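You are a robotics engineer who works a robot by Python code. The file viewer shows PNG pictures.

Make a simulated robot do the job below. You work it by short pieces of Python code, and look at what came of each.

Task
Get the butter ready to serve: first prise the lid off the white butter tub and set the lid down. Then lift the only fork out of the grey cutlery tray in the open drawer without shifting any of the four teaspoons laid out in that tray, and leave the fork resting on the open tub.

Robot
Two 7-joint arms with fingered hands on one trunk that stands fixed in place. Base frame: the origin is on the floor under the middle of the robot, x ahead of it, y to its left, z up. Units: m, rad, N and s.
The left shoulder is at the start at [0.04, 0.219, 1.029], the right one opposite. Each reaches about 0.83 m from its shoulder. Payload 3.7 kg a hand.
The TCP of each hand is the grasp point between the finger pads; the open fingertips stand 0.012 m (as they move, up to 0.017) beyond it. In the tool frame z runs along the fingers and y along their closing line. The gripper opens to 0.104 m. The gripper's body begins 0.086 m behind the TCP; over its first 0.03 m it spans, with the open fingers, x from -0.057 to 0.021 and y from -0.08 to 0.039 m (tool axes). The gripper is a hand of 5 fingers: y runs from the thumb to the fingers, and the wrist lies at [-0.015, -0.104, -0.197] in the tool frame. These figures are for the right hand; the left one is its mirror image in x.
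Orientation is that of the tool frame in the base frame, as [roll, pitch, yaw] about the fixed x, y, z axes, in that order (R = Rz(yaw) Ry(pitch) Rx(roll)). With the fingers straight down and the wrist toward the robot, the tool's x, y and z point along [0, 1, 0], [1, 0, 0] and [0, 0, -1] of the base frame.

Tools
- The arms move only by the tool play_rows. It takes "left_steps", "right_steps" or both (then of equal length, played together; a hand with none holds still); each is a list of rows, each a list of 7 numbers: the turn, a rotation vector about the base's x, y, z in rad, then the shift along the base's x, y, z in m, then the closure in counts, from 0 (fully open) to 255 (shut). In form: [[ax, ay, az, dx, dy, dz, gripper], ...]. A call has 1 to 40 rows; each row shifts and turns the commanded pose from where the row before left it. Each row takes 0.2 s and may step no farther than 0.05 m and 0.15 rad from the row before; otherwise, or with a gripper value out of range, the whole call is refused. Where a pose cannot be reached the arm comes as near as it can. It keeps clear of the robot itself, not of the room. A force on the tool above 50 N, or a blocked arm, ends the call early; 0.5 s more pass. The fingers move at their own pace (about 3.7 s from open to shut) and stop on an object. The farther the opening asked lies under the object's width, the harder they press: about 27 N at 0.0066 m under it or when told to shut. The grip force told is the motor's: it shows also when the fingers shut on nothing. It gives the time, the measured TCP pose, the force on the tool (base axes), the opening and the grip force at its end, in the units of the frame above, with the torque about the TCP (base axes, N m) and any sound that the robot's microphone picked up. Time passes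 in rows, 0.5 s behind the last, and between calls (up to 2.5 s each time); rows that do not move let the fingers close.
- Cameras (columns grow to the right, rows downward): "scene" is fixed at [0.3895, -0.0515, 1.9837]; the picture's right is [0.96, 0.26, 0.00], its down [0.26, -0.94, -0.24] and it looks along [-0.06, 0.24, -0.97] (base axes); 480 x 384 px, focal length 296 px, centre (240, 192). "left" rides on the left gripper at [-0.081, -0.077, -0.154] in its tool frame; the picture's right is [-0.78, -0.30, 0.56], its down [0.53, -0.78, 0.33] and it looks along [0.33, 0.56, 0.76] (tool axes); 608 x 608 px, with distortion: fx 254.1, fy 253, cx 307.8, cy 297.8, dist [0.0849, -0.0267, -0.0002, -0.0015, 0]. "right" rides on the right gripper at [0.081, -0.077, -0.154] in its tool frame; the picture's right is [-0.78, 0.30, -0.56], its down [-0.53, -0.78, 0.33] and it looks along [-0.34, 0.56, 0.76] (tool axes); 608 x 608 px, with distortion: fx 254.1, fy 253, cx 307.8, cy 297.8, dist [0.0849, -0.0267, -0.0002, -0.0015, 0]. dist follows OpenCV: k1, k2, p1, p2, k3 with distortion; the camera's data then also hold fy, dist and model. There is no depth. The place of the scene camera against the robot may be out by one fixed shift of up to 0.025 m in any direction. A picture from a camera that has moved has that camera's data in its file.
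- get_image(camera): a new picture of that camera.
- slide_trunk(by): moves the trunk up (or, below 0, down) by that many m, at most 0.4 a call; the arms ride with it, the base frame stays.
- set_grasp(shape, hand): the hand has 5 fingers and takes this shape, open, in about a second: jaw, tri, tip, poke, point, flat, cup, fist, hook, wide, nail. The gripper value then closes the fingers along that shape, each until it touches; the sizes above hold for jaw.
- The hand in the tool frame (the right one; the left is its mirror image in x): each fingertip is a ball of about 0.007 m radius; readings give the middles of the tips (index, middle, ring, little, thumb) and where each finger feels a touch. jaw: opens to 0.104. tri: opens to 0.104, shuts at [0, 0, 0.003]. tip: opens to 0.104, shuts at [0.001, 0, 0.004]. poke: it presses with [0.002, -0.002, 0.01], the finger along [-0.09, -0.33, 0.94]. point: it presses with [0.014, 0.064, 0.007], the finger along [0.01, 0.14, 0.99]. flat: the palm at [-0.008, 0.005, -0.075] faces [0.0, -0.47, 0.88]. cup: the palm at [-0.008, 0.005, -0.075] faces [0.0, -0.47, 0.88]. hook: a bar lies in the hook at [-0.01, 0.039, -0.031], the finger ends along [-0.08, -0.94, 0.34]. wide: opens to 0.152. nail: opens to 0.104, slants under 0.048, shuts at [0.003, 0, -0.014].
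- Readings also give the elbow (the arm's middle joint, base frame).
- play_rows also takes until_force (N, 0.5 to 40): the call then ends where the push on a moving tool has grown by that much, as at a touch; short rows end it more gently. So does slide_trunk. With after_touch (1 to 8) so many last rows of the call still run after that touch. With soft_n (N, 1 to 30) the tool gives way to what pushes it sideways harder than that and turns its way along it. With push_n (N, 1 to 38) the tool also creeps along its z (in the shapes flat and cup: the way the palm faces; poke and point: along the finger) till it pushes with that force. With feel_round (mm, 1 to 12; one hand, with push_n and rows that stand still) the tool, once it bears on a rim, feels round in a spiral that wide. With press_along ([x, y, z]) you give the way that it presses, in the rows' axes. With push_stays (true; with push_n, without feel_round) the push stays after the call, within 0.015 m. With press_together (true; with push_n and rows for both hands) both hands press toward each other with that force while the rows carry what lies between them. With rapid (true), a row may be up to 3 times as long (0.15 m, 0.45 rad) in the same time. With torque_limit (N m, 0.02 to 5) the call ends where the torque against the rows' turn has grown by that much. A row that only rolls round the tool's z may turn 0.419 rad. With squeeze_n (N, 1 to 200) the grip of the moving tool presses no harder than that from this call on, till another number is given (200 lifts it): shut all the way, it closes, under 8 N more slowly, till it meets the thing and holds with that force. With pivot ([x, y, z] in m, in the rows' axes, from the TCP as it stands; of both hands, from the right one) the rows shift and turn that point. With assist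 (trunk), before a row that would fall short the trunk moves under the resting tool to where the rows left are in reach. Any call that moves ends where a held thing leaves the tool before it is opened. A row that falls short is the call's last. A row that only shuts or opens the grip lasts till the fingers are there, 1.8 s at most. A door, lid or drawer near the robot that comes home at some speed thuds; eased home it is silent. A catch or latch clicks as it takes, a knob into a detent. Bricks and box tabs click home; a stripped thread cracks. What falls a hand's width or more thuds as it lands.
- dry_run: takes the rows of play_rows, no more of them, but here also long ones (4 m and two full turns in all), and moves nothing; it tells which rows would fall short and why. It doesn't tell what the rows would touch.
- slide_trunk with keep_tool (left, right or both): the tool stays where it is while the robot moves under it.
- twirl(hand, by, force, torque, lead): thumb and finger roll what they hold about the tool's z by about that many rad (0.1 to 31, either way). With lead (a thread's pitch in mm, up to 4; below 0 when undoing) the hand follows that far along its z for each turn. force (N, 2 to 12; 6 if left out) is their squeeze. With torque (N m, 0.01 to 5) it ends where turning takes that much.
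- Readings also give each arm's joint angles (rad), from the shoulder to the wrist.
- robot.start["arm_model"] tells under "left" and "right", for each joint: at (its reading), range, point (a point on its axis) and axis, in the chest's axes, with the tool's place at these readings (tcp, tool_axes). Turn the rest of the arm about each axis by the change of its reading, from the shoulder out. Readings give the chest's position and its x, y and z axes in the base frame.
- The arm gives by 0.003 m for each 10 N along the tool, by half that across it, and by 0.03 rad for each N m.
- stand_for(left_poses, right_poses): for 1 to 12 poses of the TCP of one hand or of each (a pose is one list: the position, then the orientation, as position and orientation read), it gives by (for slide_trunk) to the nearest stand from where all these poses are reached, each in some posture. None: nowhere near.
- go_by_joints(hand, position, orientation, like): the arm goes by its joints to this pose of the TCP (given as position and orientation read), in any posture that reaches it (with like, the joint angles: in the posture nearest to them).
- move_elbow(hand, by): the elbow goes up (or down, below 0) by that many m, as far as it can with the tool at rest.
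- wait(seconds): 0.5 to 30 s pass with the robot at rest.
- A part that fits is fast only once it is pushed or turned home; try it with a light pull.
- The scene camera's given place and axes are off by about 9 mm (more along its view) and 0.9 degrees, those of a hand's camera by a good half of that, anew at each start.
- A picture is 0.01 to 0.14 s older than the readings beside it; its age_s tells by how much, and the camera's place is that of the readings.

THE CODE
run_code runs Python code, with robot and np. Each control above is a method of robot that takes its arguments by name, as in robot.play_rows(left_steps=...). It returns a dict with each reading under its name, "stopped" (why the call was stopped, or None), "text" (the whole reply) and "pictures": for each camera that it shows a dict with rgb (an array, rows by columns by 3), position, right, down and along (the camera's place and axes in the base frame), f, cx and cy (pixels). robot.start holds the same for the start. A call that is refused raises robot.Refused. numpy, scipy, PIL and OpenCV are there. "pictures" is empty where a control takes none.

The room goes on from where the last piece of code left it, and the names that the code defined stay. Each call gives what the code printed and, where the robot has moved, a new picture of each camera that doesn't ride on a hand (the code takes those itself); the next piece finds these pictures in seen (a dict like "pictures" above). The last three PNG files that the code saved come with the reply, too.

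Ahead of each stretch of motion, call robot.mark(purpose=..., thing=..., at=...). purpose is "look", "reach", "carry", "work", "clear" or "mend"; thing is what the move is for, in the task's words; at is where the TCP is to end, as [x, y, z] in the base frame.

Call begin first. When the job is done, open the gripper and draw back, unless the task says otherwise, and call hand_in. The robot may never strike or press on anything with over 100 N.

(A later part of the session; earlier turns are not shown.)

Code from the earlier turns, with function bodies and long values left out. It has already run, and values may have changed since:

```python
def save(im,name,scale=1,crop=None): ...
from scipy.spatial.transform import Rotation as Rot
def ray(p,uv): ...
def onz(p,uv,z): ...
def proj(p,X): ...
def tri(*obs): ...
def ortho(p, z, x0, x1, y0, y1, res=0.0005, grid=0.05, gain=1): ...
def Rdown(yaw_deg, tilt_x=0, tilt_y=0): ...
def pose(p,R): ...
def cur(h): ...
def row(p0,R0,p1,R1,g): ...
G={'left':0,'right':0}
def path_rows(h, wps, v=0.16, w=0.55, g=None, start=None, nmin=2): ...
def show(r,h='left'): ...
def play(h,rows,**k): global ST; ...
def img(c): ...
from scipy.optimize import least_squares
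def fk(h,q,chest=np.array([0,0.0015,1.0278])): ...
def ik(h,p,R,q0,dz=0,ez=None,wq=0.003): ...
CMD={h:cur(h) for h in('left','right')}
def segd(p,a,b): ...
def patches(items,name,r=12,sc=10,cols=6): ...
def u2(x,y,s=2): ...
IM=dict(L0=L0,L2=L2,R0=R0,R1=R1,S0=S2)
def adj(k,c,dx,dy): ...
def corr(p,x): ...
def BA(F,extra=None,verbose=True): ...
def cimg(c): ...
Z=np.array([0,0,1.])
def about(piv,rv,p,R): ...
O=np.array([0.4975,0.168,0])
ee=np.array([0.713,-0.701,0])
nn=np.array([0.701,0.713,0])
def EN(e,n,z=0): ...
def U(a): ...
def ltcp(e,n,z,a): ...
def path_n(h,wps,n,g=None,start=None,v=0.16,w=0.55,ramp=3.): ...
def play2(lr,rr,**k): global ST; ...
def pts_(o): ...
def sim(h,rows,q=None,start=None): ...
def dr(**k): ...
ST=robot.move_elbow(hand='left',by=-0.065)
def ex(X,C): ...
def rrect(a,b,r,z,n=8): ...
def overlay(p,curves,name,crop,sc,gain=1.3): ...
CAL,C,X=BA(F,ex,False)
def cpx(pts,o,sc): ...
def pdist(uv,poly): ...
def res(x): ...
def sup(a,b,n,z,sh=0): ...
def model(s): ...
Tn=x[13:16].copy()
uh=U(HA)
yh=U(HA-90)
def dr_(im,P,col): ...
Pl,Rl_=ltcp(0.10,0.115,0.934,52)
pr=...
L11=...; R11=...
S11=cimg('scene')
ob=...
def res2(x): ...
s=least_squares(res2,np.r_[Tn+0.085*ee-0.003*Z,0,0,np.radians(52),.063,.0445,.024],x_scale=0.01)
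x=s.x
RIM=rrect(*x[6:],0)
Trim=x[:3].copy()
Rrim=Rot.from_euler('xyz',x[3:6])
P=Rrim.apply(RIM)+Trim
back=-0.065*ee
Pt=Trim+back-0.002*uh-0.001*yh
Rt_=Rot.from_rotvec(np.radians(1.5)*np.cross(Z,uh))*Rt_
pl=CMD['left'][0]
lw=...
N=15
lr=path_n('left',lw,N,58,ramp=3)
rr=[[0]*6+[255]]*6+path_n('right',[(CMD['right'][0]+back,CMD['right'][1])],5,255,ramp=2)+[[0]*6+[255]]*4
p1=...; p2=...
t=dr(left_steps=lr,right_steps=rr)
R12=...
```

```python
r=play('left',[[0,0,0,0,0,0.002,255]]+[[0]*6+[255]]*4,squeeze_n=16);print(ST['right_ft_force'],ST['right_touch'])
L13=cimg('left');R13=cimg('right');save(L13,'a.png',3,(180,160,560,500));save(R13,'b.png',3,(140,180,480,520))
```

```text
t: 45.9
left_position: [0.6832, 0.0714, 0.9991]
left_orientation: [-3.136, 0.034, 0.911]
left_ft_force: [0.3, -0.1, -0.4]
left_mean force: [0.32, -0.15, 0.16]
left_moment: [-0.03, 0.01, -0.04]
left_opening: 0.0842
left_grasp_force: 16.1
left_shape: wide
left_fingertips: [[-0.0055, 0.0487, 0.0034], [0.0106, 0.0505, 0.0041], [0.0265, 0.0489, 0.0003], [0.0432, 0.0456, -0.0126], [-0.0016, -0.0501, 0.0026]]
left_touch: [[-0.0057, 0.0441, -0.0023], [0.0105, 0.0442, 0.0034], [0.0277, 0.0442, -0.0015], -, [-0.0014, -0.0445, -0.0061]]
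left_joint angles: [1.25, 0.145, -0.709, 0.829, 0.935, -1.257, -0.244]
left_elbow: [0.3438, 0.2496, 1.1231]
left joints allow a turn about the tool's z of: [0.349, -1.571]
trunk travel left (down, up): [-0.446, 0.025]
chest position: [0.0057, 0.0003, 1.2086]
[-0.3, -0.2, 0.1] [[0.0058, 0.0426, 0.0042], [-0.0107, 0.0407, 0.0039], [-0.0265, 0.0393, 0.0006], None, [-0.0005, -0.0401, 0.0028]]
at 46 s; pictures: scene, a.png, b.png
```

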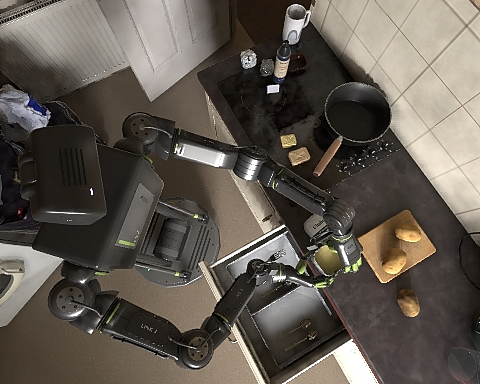

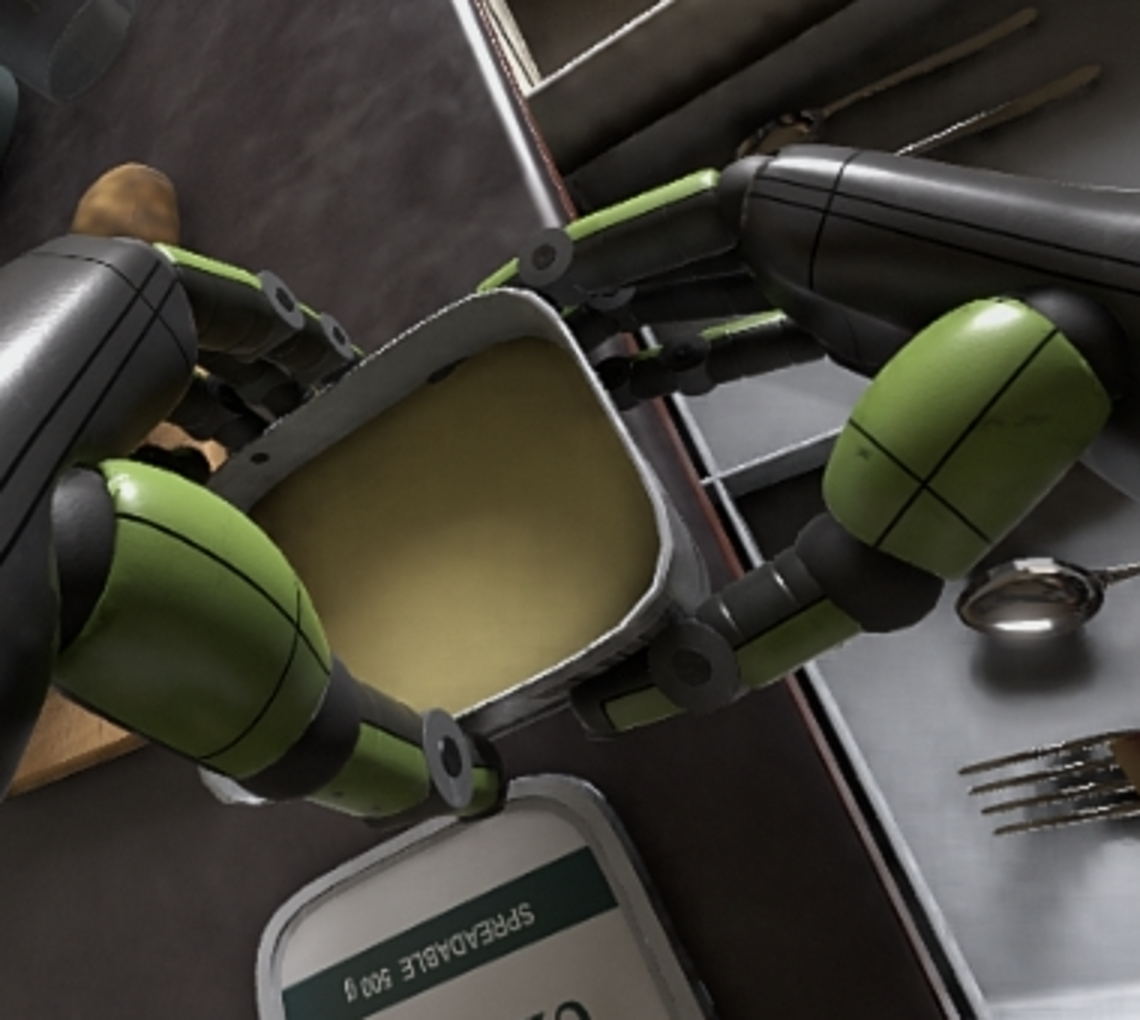

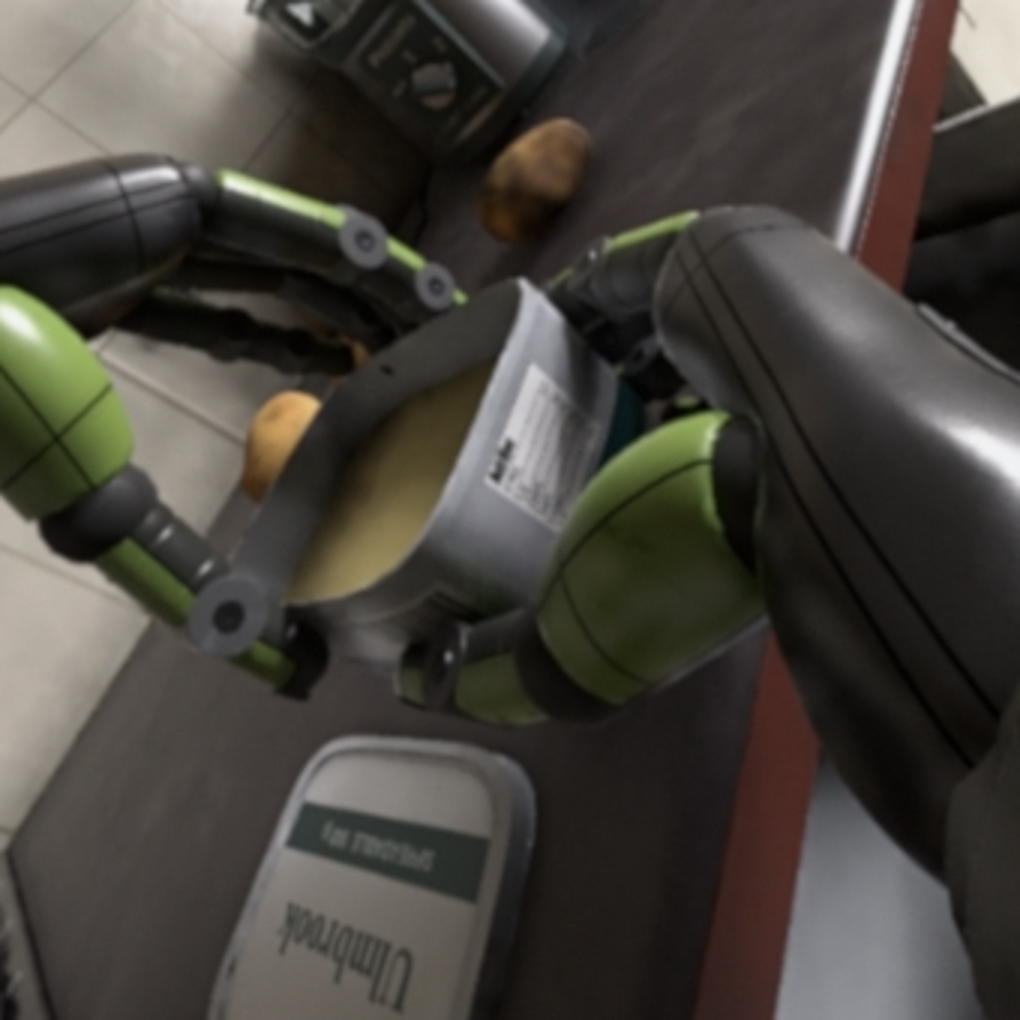

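```python
CMD={h:cur(h) for h in('left','right')}
def ltc(e,n,z,a): return (EN(e,n,z)-0.002*U(a),Rdown(a-90))
Ph0=np.array([0.2355,0.5705,0.981])-0.002*U(31.5)
lw=[ltc(0.10,0.056,1.004,50),ltc(-0.05,0.052,1.004,46),ltc(-0.28,0.06,1.005,42),(Ph0+0.018*Z+0.012*ee,Rdown(32.5-90)),(Ph0,Rdown(31.5-90))]
lr=path_n('left',lw,27,255,ramp=4)
fw=[(Ph0+0.08*Z,Rdown(-58)),(EN(-0.1,-0.08,1.05),Rdown(-48)),(np.array([0.48,-0.01,0.92]),Rdown(-45)),(np.array([0.48,-0.01,0.76]),Rdown(-45))]
fr=path_n('left',fw,25,0,start=lw[-1])
for ez in (None,1.16,1.2,1.24):
    q=np.array(ST['left_joint angles'])
    if ez: q=ik('left',*CMD['left'],q,0.181,ez,0.0003)[0]
    o=sim('left',lr+fr,q)
    print(ez,'tub',o[26][0].round(2),o[26][2].round(2),'cam gap',round(segd(o[26][5],o[26][2],o[26][3])[0],3),'fork',o[-1][0].round(2),o[-1][2].round(2),round(max(x[1] for x in o),4),'max dq',np.abs(np.diff([x[0] for x in o],axis=0)).max().round(2))
pr,Rr_=CMD['right']
Ppark=np.array([0.64,-0.25,1.03]);Rpark=Rdown(32-90,0,80)
rw=[(pr-0.07*uh,Rr_),(Ppark,Rpark)]
rr=path_n('right',rw,14,15)
print(dr(right_steps=rr));o=sim('right',rr);print(o[-1][0].round(2),o[-1][2],o[-1][3])
```

```text
None tub [-0.37  0.98  1.05  1.5   1.63 -2.   -1.35] [-0.01  0.49  1.06] cam gap 0.012 fork [-1.15  2.57  0.53  2.03 -0.02 -0.24  1.97] [0.29 0.38 1.3 ] 0.1825 max dq 0.24
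1.16 tub [ 1.1   1.96 -1.44  1.5   2.45 -1.3  -1.69] [-0.05  0.52  1.26] cam gap 0.073 fork [ 0.83  0.39 -1.35  1.49  0.66 -0.82  0.39] [0.26 0.32 1.01] 0.0001 max dq 0.32
1.2 tub [ 1.59  1.96 -1.69  1.5   2.22 -1.44 -1.55] [-0.06  0.52  1.21] cam gap 0.06 fork [ 1.06  0.4  -1.69  1.49  0.71 -0.67  0.66] [0.3  0.32 1.06] 0.0 max dq 0.25
1.24 tub [ 2.15  2.01 -1.94  1.5   1.97 -1.65 -1.43] [-0.06  0.51  1.14] cam gap 0.04 fork [ 1.26  0.35 -1.98  1.49  0.69 -0.54  0.93] [0.33 0.31 1.11] 0.0 max dq 0.22
every row is in reach
right 
[ 1.49  0.92 -2.    1.79 -0.3  -1.01 -2.79] [ 0.2448 -0.4614  1.1832] [ 0.4177 -0.2657  1.0494]
at 46 s; pictures: scene
```

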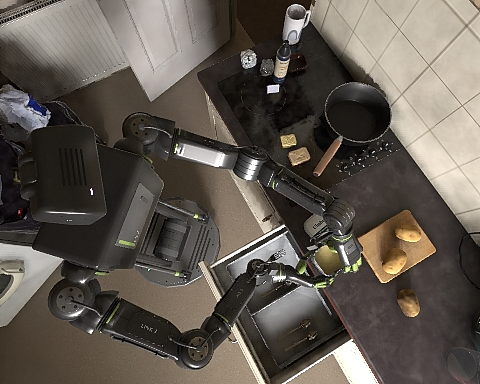

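```python
robot.mark(purpose='clear',thing='white butter tub',at=[float(v) for v in Ppark])
r=play('right',[[0]*6+[20]]*2)
print(ST['left_ft_force'],ST['left_touch'])
if not r['stopped'] and ST['right_opening']>0.09:
    r=play('right',path_n('right',rw,14,0))
    print(ST['left_ft_force'],ST['left_touch'],ST['left_position'])
IM['L14']=img('left');L14=cimg('left');save(L14,'a.png',2)
```

```text
t: 48.0
right_position: [0.6644, 0.0493, 0.9775]
right_orientation: [3.104, -1.477, 0.946]
right_ft_force: [-0.4, 0.1, 0.0]
right_mean force: [0.12, -0.13, -0.63]
right_moment: [-0.05, -0.01, -0.01]
right_opening: 0.0961
right_grasp_force: 0.0
right_shape: jaw
right_fingertips: [[0.0058, 0.0557, 0.0048], [-0.0105, 0.0564, 0.0036], [-0.0283, 0.0559, 0.0002], [-0.0423, 0.0538, -0.0171], [0.0002, -0.0565, 0.0029]]
right_joint angles: [1.299, 0.237, -1.932, 1.33, -0.438, -0.967, -2.674]
right_elbow: [0.3384, -0.274, 1.1173]
right joints allow a turn about the tool's z of: [1.396, -1.571]
trunk travel left (down, up): [-0.446, 0.025]
chest position: [0.0058, 0.0004, 1.2086]
[0.1, 0.2, 0.7] [[-0.006, 0.0437, -0.0006], [0.013, 0.0442, 0.003], [0.0268, 0.0442, -0.0003], None, [-0.0013, -0.0437, -0.0028]]
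t: 51.8
right_position: [0.6406, -0.2481, 1.0299]
right_orientation: [-3.133, -1.4, 0.55]
right_ft_force: [0.2, -0.5, 1.0]
right_moment: [-0.01, 0.02, 0.01]
right_opening: 0.0967
right_grasp_force: 0.1
right_shape: jaw
right_fingertips: [[0.0054, 0.0582, 0.0031], [-0.0106, 0.0593, 0.0041], [-0.0272, 0.0606, -0.0004], [-0.0415, 0.0543, -0.0187], [0.0005, -0.0593, 0.0022]]
right_joint angles: [1.478, 0.929, -1.977, 1.81, -0.305, -1.026, -2.796]
right_elbow: [0.2455, -0.4625, 1.1817]
right joints allow a turn about the tool's z of: [1.396, -1.571]
trunk travel left (down, up): [-0.446, 0.025]
chest position: [0.0039, -0.0006, 1.2088]
[-0.7, 0.0, -1.1] [[-0.006, 0.044, -0.0003], [0.0115, 0.0442, 0.0033], [0.0265, 0.0438, 0.0004], None, [-0.0003, -0.044, -0.0027]] [0.6848, 0.0707, 0.9974]
at 52 s; pictures: scene, a.png
```

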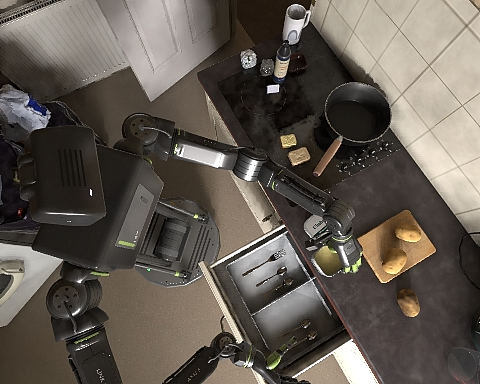

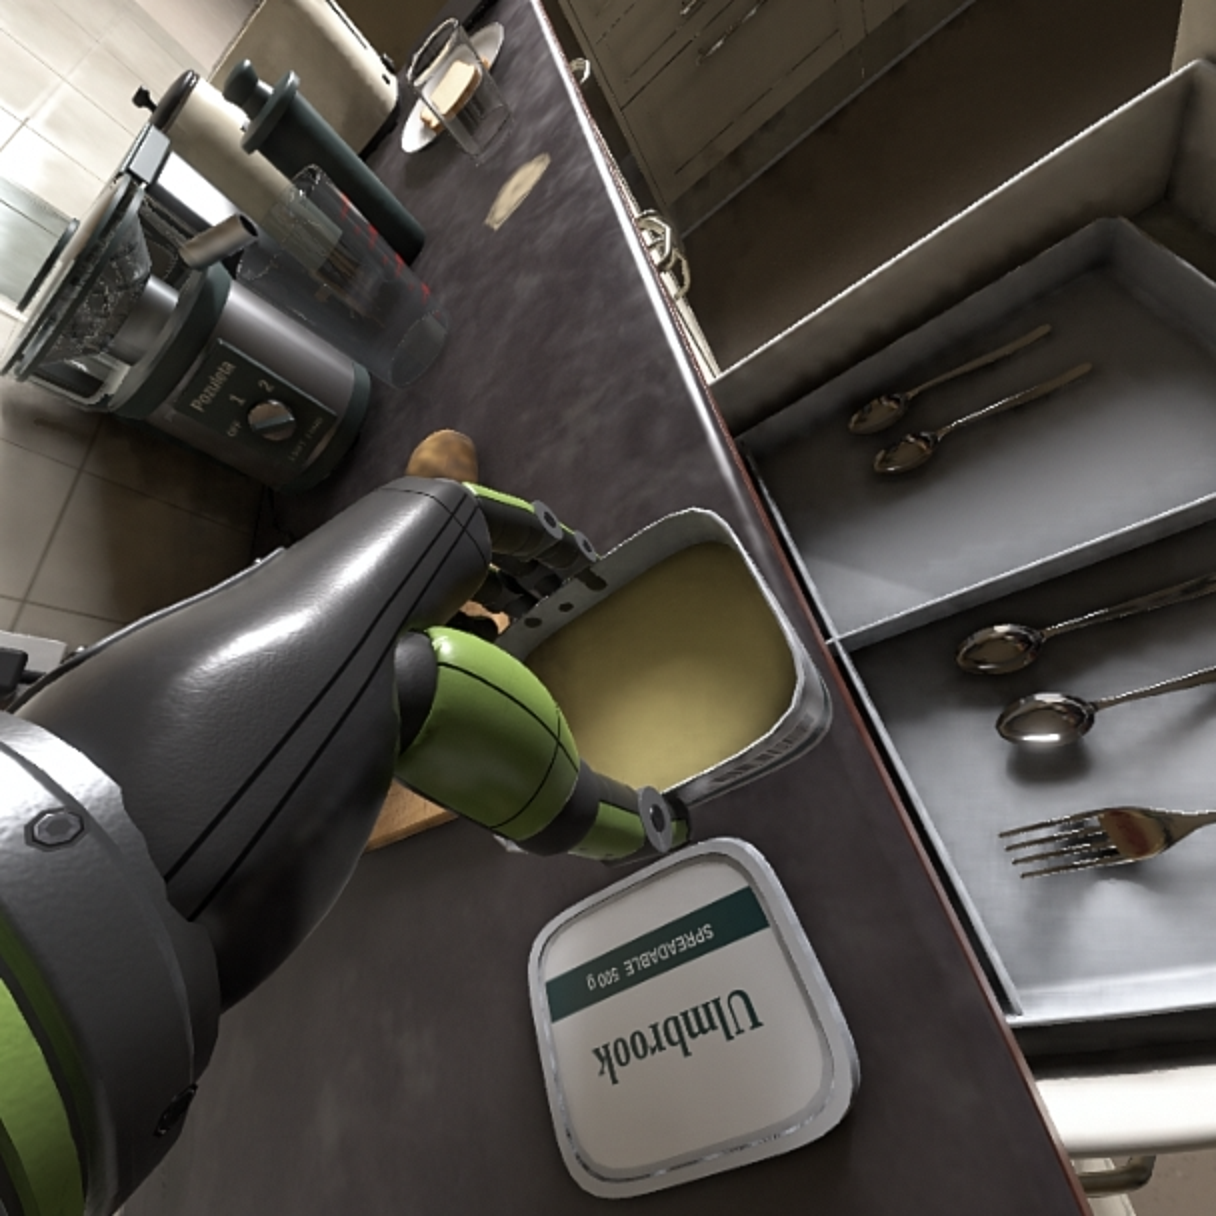

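```python
robot.mark(purpose='carry',thing='white butter tub',at=[float(v) for v in Ph0-0.009*Z])
ST=robot.move_elbow(hand='left',by=0.05);print(ST['left_elbow'],ST['left_joint angles'],ST['left_position'],ST['stopped'])
CMD['left']=(np.array([0.6843,0.0712,0.9975]),cur('left')[1])
lr=path_n('left',lw,27,255,ramp=4)
t=dr(left_steps=lr);print(t);o=sim('left',lr);print(o[-1][0],o[-1][2])
if t.startswith('every'):
    r=play('left',lr)
    L15=cimg('left');save(L15,'a.png',2);save(cimg('scene'),'b.png',10,(200,50,310,140))
```

```text
[0.3504, 0.2828, 1.1753] [1.436, 0.265, -1.283, 0.826, 1.421, -1.031, -0.145] [0.685, 0.071, 0.9972] None
every row is in reach
left 
[ 1.2977  1.9514 -1.5399  1.4994  2.3532 -1.3491 -1.6326] [-0.0555  0.5204  1.2379]
t: 60.1
left_position: [0.2328, 0.5705, 0.979]
left_orientation: [3.139, -0.001, 0.552]
left_ft_force: [0.8, 0.3, -3.7]
left_moment: [0.04, 0.03, 0.03]
left_opening: 0.0815
left_grasp_force: 15.7
left_shape: wide
left_fingertips: [[-0.0056, 0.0479, 0.0031], [0.0107, 0.0486, 0.0044], [0.0266, 0.0485, 0.0005], [0.0432, 0.0456, -0.0126], [0.0003, -0.0492, 0.0033]]
left_touch: [[-0.0061, 0.0443, 0.0004], [0.011, 0.0443, 0.0033], [0.0278, 0.0444, -0.0012], -, [-0.001, -0.0438, -0.0028]]
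left_joint angles: [1.264, 1.963, -1.524, 1.508, 2.37, -1.337, -1.644]
left_elbow: [-0.0595, 0.5209, 1.2419]
left joints allow a turn about the tool's z of: [1.396, -1.92]
trunk travel left (down, up): [-0.446, 0.025]
chest position: [0.0009, 0.0016, 1.2102]
at 61 s; pictures: scene, a.png, b.png
```

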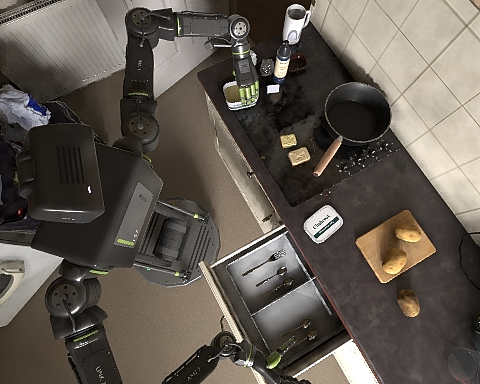

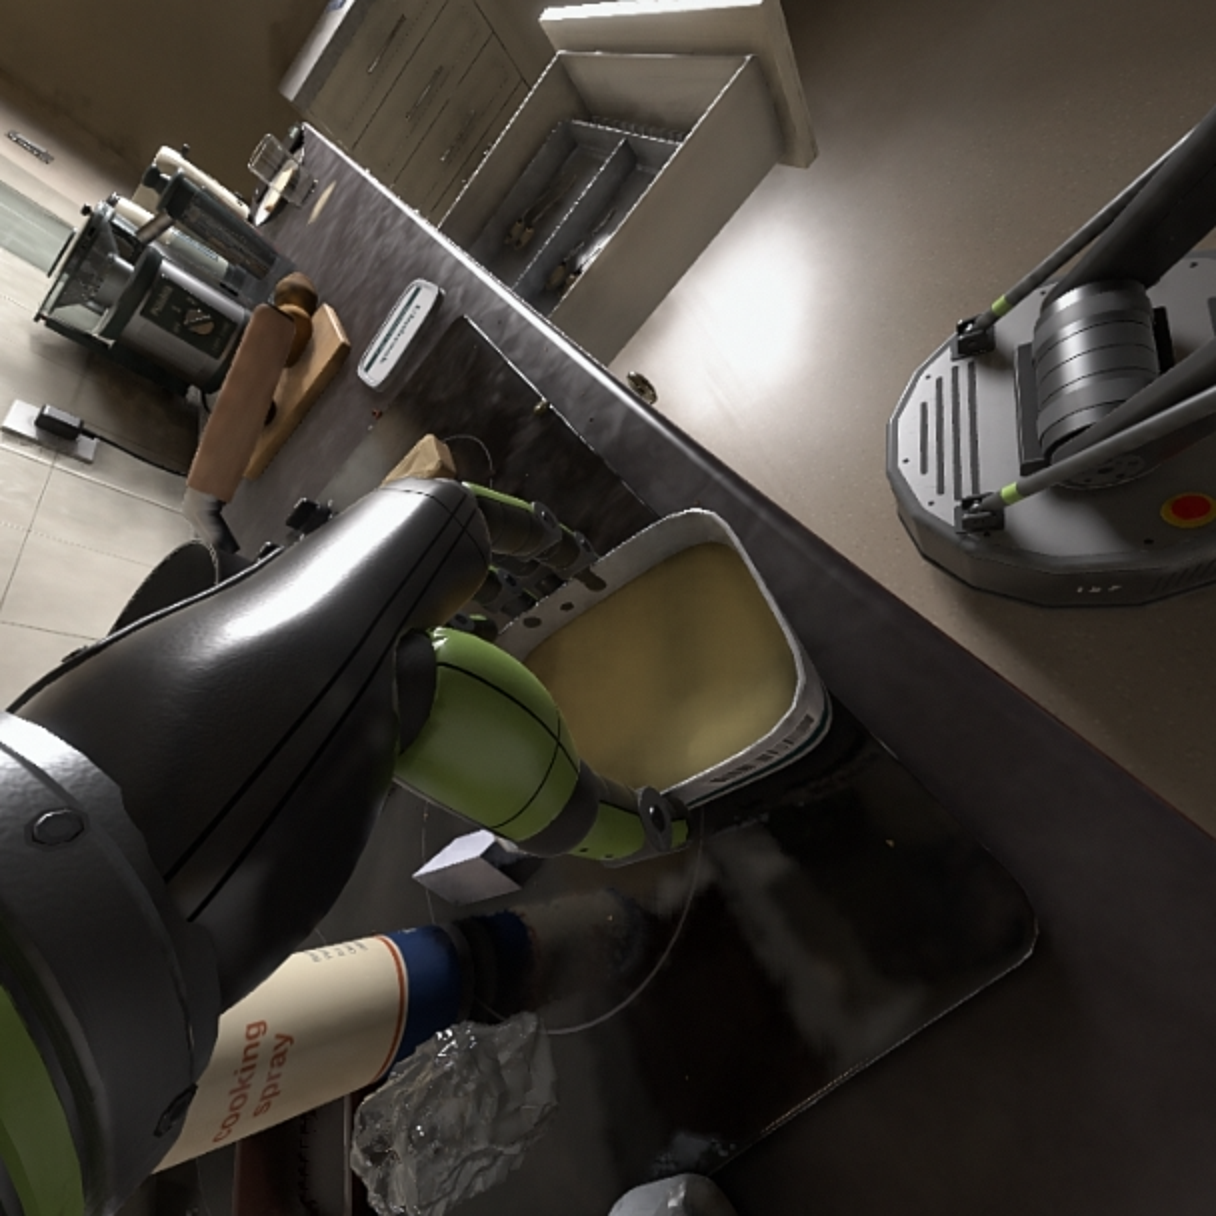

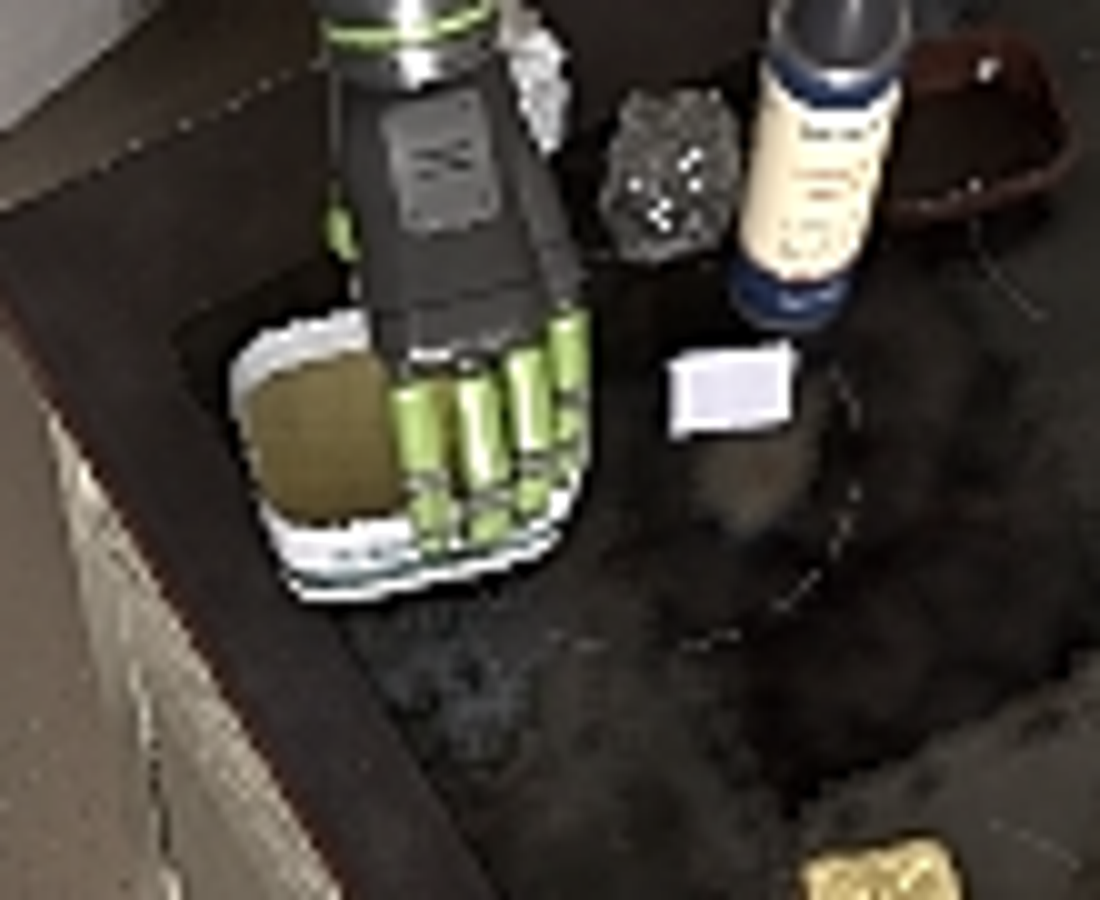

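```python
r=play('left',[[0,0,0,0.0003,0,-0.0025,255]]*7,until_force=4.5)
L16=cimg('left');save(L16,'a.png',4,(180,220,440,480))
# measure the fork meanwhile (no motion)
save(ortho(C['S0'],0.757,0.36,0.66,-0.18,0.14,0.00035,0.02),'b.png')
save(ortho(C['R0'],0.757,0.36,0.66,-0.18,0.14,0.00035,0.02),'c.png')
```

```text
t: 64.8
left_position: [0.2349, 0.5717, 0.9685]
left_orientation: [3.137, -0.001, 0.552]
left_ft_force: [0.1, -0.6, -2.1]
left_moment: [-0.07, -0.05, -0.04]
left_opening: 0.0811
left_grasp_force: 16.4
left_shape: wide
left_fingertips: [[-0.0056, 0.0479, 0.0031], [0.0107, 0.0486, 0.0044], [0.0266, 0.0485, 0.0005], [0.0432, 0.0456, -0.0126], [0.0003, -0.0492, 0.0033]]
left_touch: [[-0.0064, 0.0438, 0.0004], [0.011, 0.0433, 0.0028], [0.0267, 0.0441, -0.0008], -, [-0.0007, -0.0436, -0.0027]]
left_joint angles: [1.265, 1.948, -1.557, 1.496, 2.381, -1.312, -1.669]
left_elbow: [-0.0531, 0.5212, 1.2402]
left joints allow a turn about the tool's z of: [1.571, -1.92]
trunk travel left (down, up): [-0.447, 0.025]
chest position: [0.0008, 0.0013, 1.2102]
stopped in row 7 (left hand): the force on the tool changed by as much as was asked; the commanded pose now lies on the row's line, as far along as the tool got
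at 65 s; pictures: scene, a.png, b.png, c.png
```

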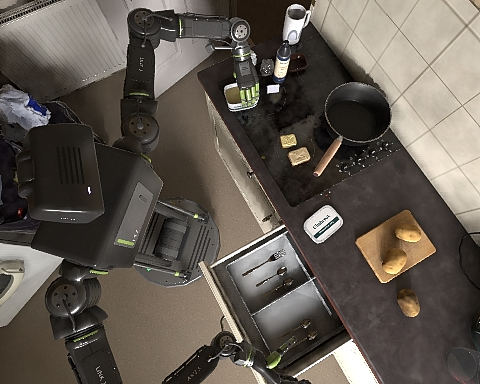

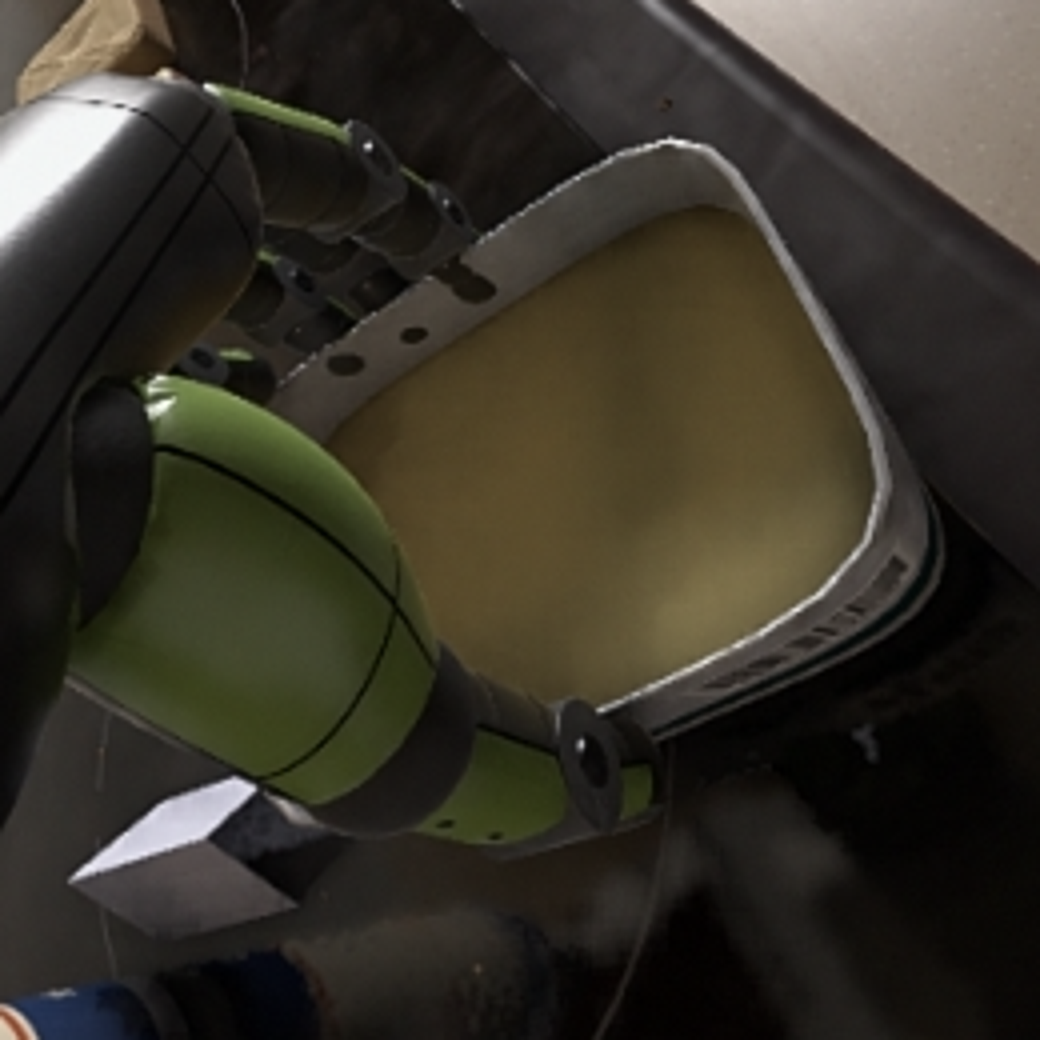

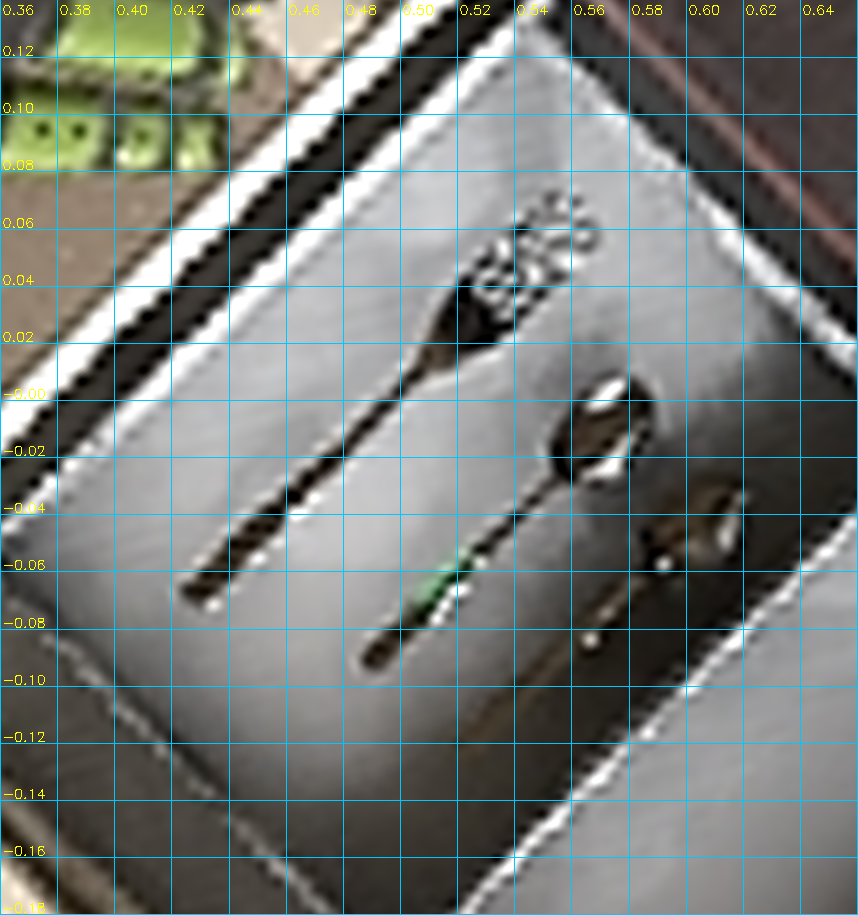

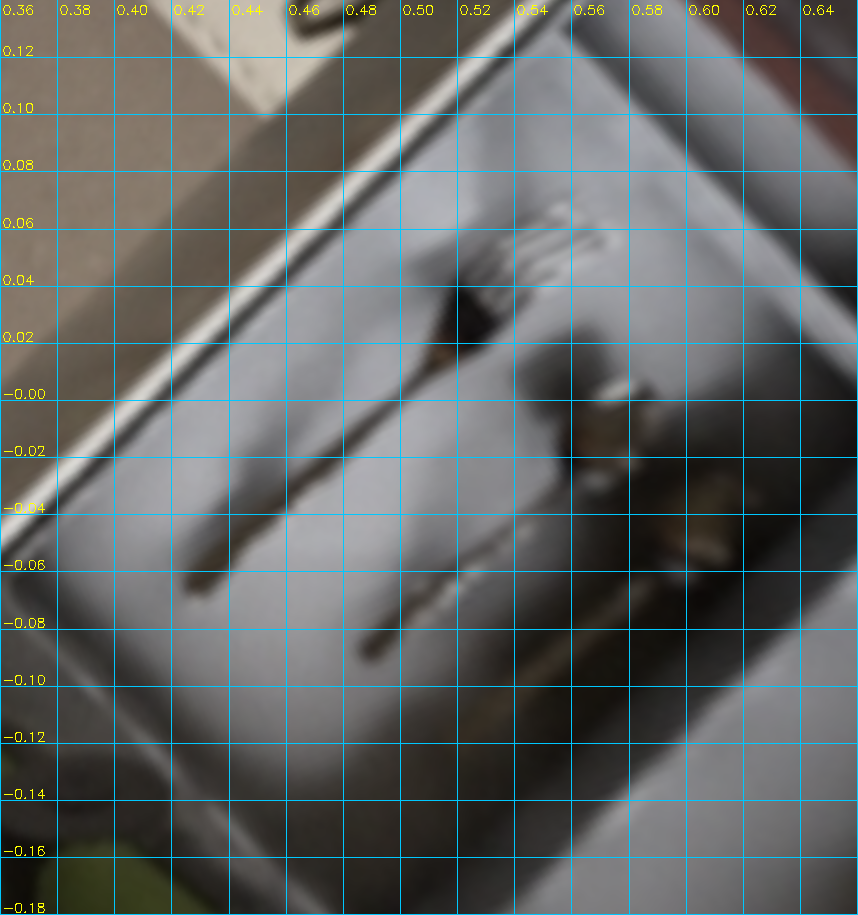

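```python
def en(p): return np.array([(p-O)@ee,(p-O)@nn,p[2]])
w1=tri((C['L6'],u2(990,103)),(C['L2'],u2(753,163)),(C['L3'],u2(722,83)),(C['R0'],u2(506,897)),(C['R1'],u2(444,880)),(C['S0'],(195+105/7-.5,220+330/7-.5)))
print('wall front top',w1,en(w1[0]))
for uv in [u2(972,1024),u2(1000,1085),u2(1210,995),u2(1210,1060)]: print(en(onz(C['L7'],uv,w1[0][2])))
for k in('forkend','tineL','tineR','sp1end','cross','traymid'): print(k,en(X[k]))
def plane_view(p,org,ax,ay,x0,x1,y0,y1,res,grid=0.02,gain=1.5):
    B=np.stack([ax,ay,np.cross(ax,ay)],1);q=dict(p)
    q['position']=B.T@(np.array(p['position'])-org)
    for k in('right','down','along'): q[k]=B.T@np.array(p[k])
    return ortho(q,0,x0,x1,y0,y1,res,grid,gain)
Rx=Rot.from_euler('xyz',[-3.136,0.034,0.911])
save(plane_view(R12,np.array([0.6843,0.0712,0.997]),Rx.apply([0,1,0]),Rx.apply([0,0,-1]),-0.15,0.1,-0.03,0.22,0.0003),'a.png')
```

```text
wall front top (array([ 0.2966, -0.0741,  0.8306]), [0.002638246863905358, 0.0011960124090541484, 0.00020539978959210366, 0.0008619793760176015, 0.0007121955088769511, 0.004094080666942196]) [ 0.0265 -0.3134  0.8306]
[0.0431 0.0092 0.8306]
[0.0231 0.0096 0.8306]
[ 0.0415 -0.075   0.8306]
[ 0.023  -0.0633  0.8306]
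forkend [ 0.1157 -0.2181  0.7553]
tineL [ 0.108  -0.0258  0.7683]
tineR [ 0.1275 -0.0268  0.7705]
sp1end [ 0.1773 -0.1919  0.751 ]
cross [0.2585 0.003  0.781 ]
traymid [ 0.2565 -0.2629  0.7821]
at 65 s; pictures: a.png
```

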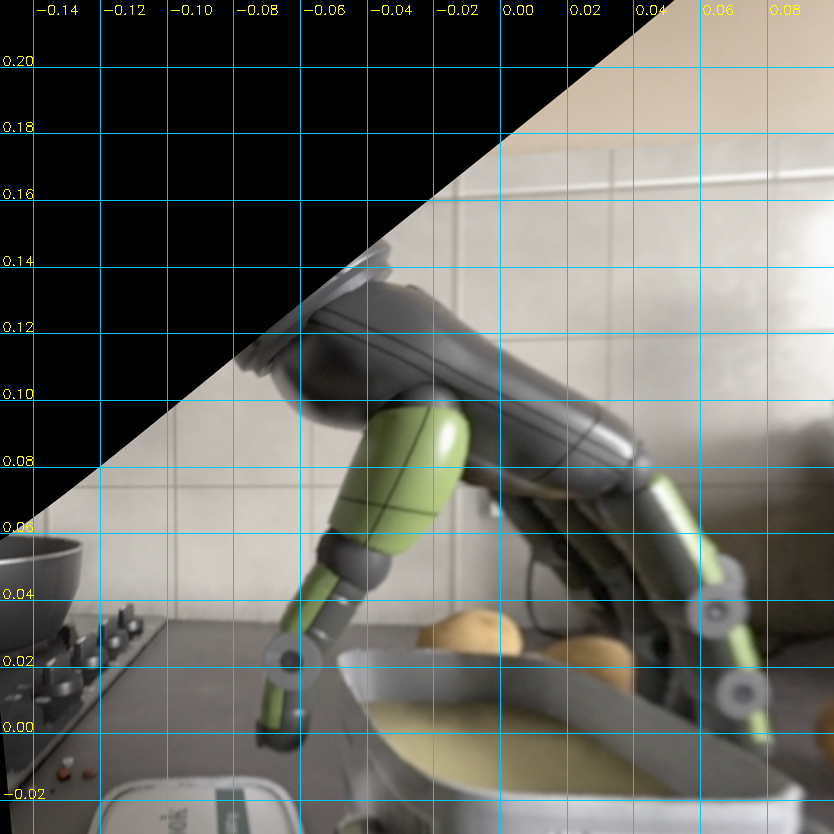

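```python
p0=CMD['left'][0].copy()
robot.mark(purpose='clear',thing='white butter tub',at=[float(v) for v in p0])
r=play('left',[[0,0,0,0,0,-0.002,255],[0,0,0,0,0,0,70],[0,0,0,0,0,0,70]])
IM['L17']=img('left')
P1=EN(-0.01,-0.12,0.97)
robot.mark(purpose='reach',thing='fork',at=[float(v) for v in EN(0.117,-0.13,0.766)])
lr=path_n('left',[(p0+0.055*Z,Rdown(-58)),(EN(-0.40,0.075,1.045),Rdown(-56)),(EN(-0.18,-0.03,1.03),Rdown(-50)),(P1,Rdown(-45))],19,70,ramp=3)
t=dr(left_steps=lr);print(t);o=sim('left',lr);print(o[-1][0],o[-1][2])
if t.startswith('every') and ST['left_opening']>0.1:
    r=play('left',lr)
    ST=robot.set_grasp(shape='tri',hand='left');show(ST);G['left']=0
    IM['L18']=img('left');L18=cimg('left');save(L18,'a.png',2);S18=cimg('scene');save(S18,'b.png',10,(200,50,310,140))
```

```text
t: 66.1
left_position: [0.2352, 0.5711, 0.9659]
left_orientation: [3.139, -0.001, 0.552]
left_ft_force: [0.4, 1.1, 1.5]
left_mean force: [0.32, 0.16, -0.09]
left_moment: [0.03, 0.0, -0.01]
left_opening: 0.1093
left_grasp_force: 0.1
left_shape: wide
left_fingertips: [[-0.006, 0.0621, 0.001], [0.0115, 0.0626, 0.0014], [0.0276, 0.0635, -0.0017], [0.0424, 0.0577, -0.0199], [-0.0003, -0.0623, 0.0002]]
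left_joint angles: [1.264, 1.944, -1.56, 1.496, 2.379, -1.307, -1.67]
left_elbow: [-0.0518, 0.5226, 1.2398]
left joints allow a turn about the tool's z of: [1.571, -1.92]
trunk travel left (down, up): [-0.447, 0.025]
chest position: [0.0013, -0.0, 1.2087]
every row is in reach
left 
[ 1.1676  0.8656 -1.2665  2.2147  1.0323 -1.1527  0.5554] [0.2448 0.4479 1.1295]
t: 71.2
left_position: [0.4032, 0.0882, 0.9688]
left_orientation: [3.14, 0.002, 0.786]
left_ft_force: [-0.2, -0.4, 0.0]
left_moment: [-0.02, 0.01, 0.0]
left_opening: 0.1091
left_grasp_force: 0.1
left_shape: wide
left_fingertips: [[-0.006, 0.0621, 0.001], [0.0115, 0.0626, 0.0014], [0.0276, 0.0635, -0.0017], [0.0435, 0.0592, -0.0195], [-0.0003, -0.0623, 0.0002]]
left_joint angles: [1.117, 0.859, -1.216, 2.231, 1.014, -1.182, 0.55]
left_elbow: [0.2391, 0.4484, 1.1224]
left joints allow a turn about the tool's z of: [3.665, -2.094]
trunk travel left (down, up): [-0.447, 0.025]
chest position: [0.0026, -0.0001, 1.2092]
t: 72.2
left_position: [0.4031, 0.0884, 0.9689]
left_orientation: [3.14, 0.002, 0.786]
left_ft_force: [-0.3, -0.1, 0.8]
left_moment: [0.01, -0.02, 0.0]
left_opening: 0.1012
left_grasp_force: 0.1
left_shape: tri
left_fingertips: [[-0.0086, 0.0582, 0.0039], [0.0089, 0.0592, 0.0044], [0.0251, -0.0066, -0.0519], [0.037, -0.0093, -0.0549], [-0.0001, -0.0598, 0.0007]]
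left_joint angles: [1.117, 0.86, -1.216, 2.231, 1.014, -1.182, 0.552]
left_elbow: [0.2391, 0.4484, 1.1224]
trunk travel left (down, up): [-0.447, 0.025]
chest position: [0.0026, -0.0001, 1.2092]
at 73 s; pictures: scene, a.png, b.png
```

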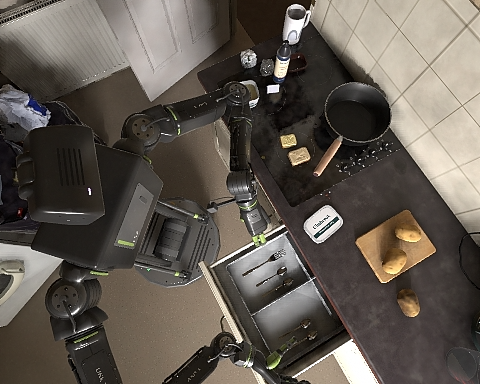

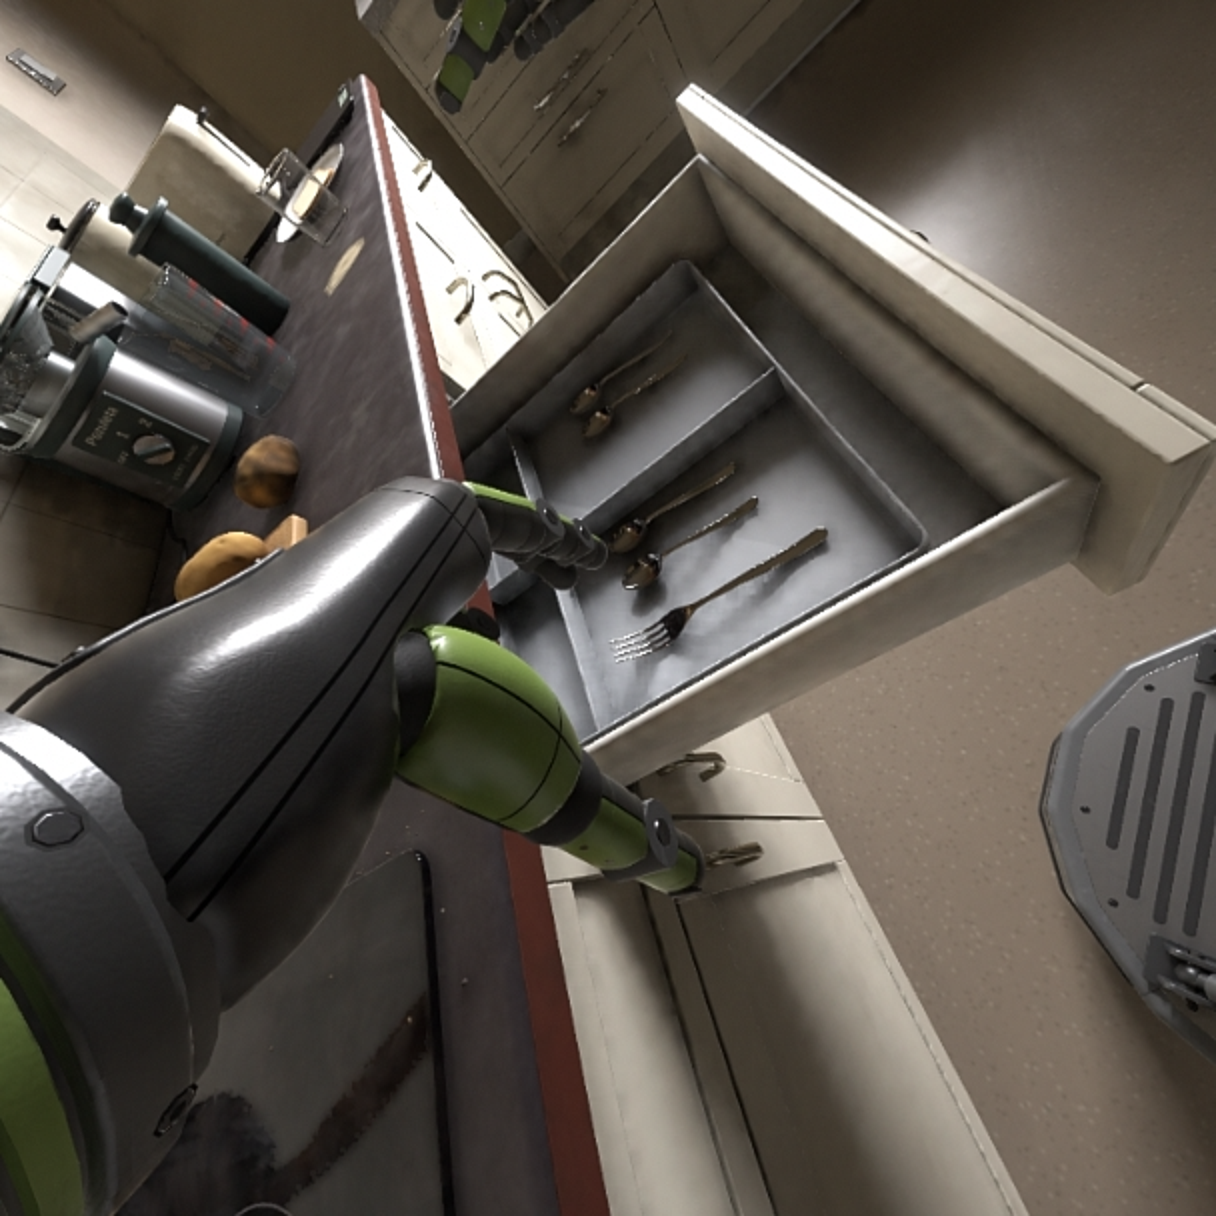

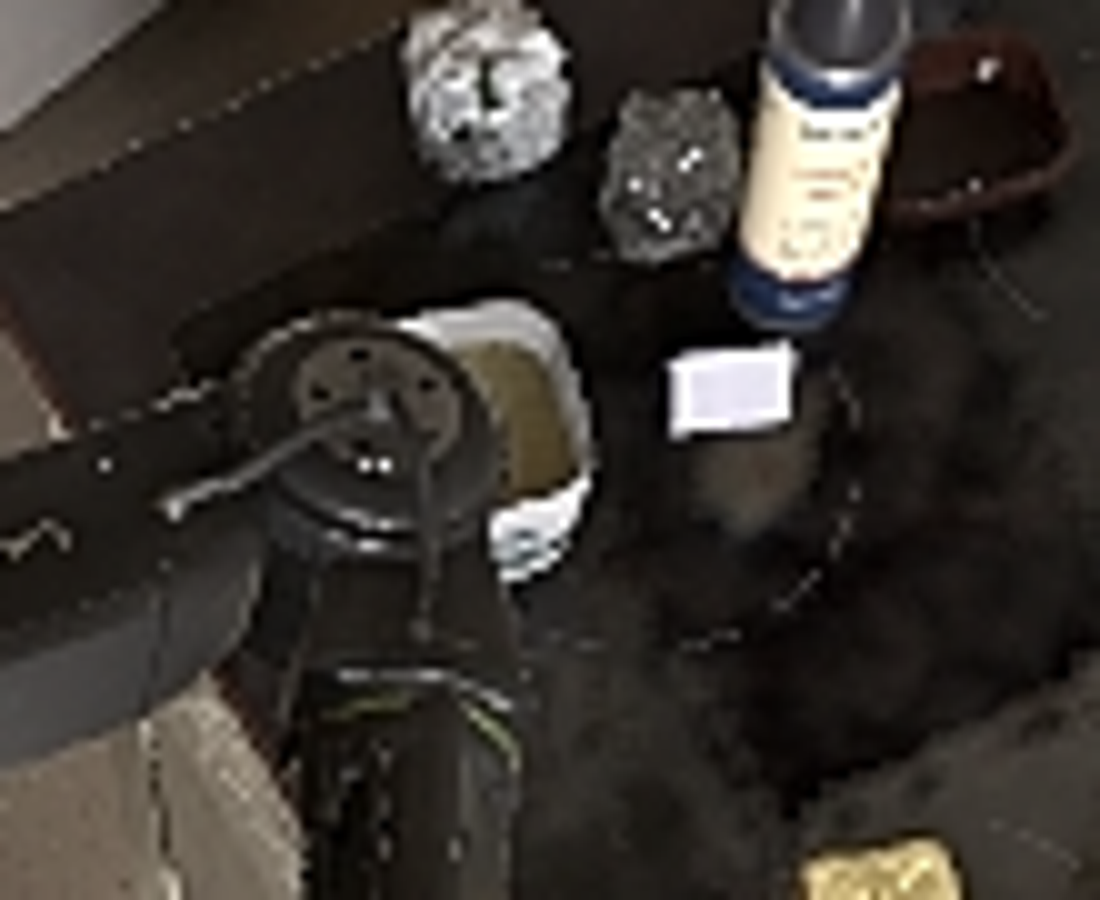

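```python
Rf=Rdown(-45)
lr=path_n('left',[(EN(0.10,-0.128,0.89),Rf),(EN(0.117,-0.13,0.805),Rf)],13,188,ramp=3)
t=dr(left_steps=lr+[[0,0,0,0,0,-0.045,188]]);print(t);o=sim('left',lr+[[0,0,0,0,0,-0.045,188]]);print(o[-1][0],en(o[-1][2]),en(o[-1][3]))
if t.startswith('every'):
    r=play('left',lr)
    IM['L19']=img('left');L19=cimg('left');save(L19,'a.png',2)
    a1=plane_view(L18,EN(0,0,0.76),nn,-ee,-0.24,0.0,-0.20,-0.08,0.0002,0.01);a2=plane_view(L19,EN(0,0,0.76),nn,-ee,-0.24,0.0,-0.20,-0.08,0.0002,0.01)
    save(np.vstack([a1,a2]),'b.png')
```

```text
every row is in reach
left 
[ 0.8867  0.3881 -1.4122  1.4533  0.7119 -0.7756  0.4072] [-0.2655 -0.0469  1.0223] [ 0.0127 -0.1142  0.9572]
t: 77.9
left_position: [0.4884, -0.0087, 0.8059]
left_orientation: [3.141, 0.002, 0.786]
left_ft_force: [-0.1, -0.4, 0.2]
left_moment: [-0.02, -0.02, 0.02]
left_opening: 0.0274
left_grasp_force: 0.0
left_shape: tri
left_fingertips: [[-0.0095, 0.0212, 0.0044], [0.0087, 0.02, 0.004], [0.025, -0.0066, -0.0556], [0.0373, -0.0078, -0.0616], [-0.0006, -0.0208, 0.0026]]
left_joint angles: [0.941, 0.426, -1.382, 1.581, 0.744, -0.885, 0.44]
left_elbow: [0.2828, 0.3303, 1.0385]
left joints allow a turn about the tool's z of: [1.745, -2.094]
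trunk travel left (down, up): [-0.447, 0.025]
chest position: [0.0033, -0.0012, 1.2096]
at 78 s; pictures: scene, a.png, b.png
```

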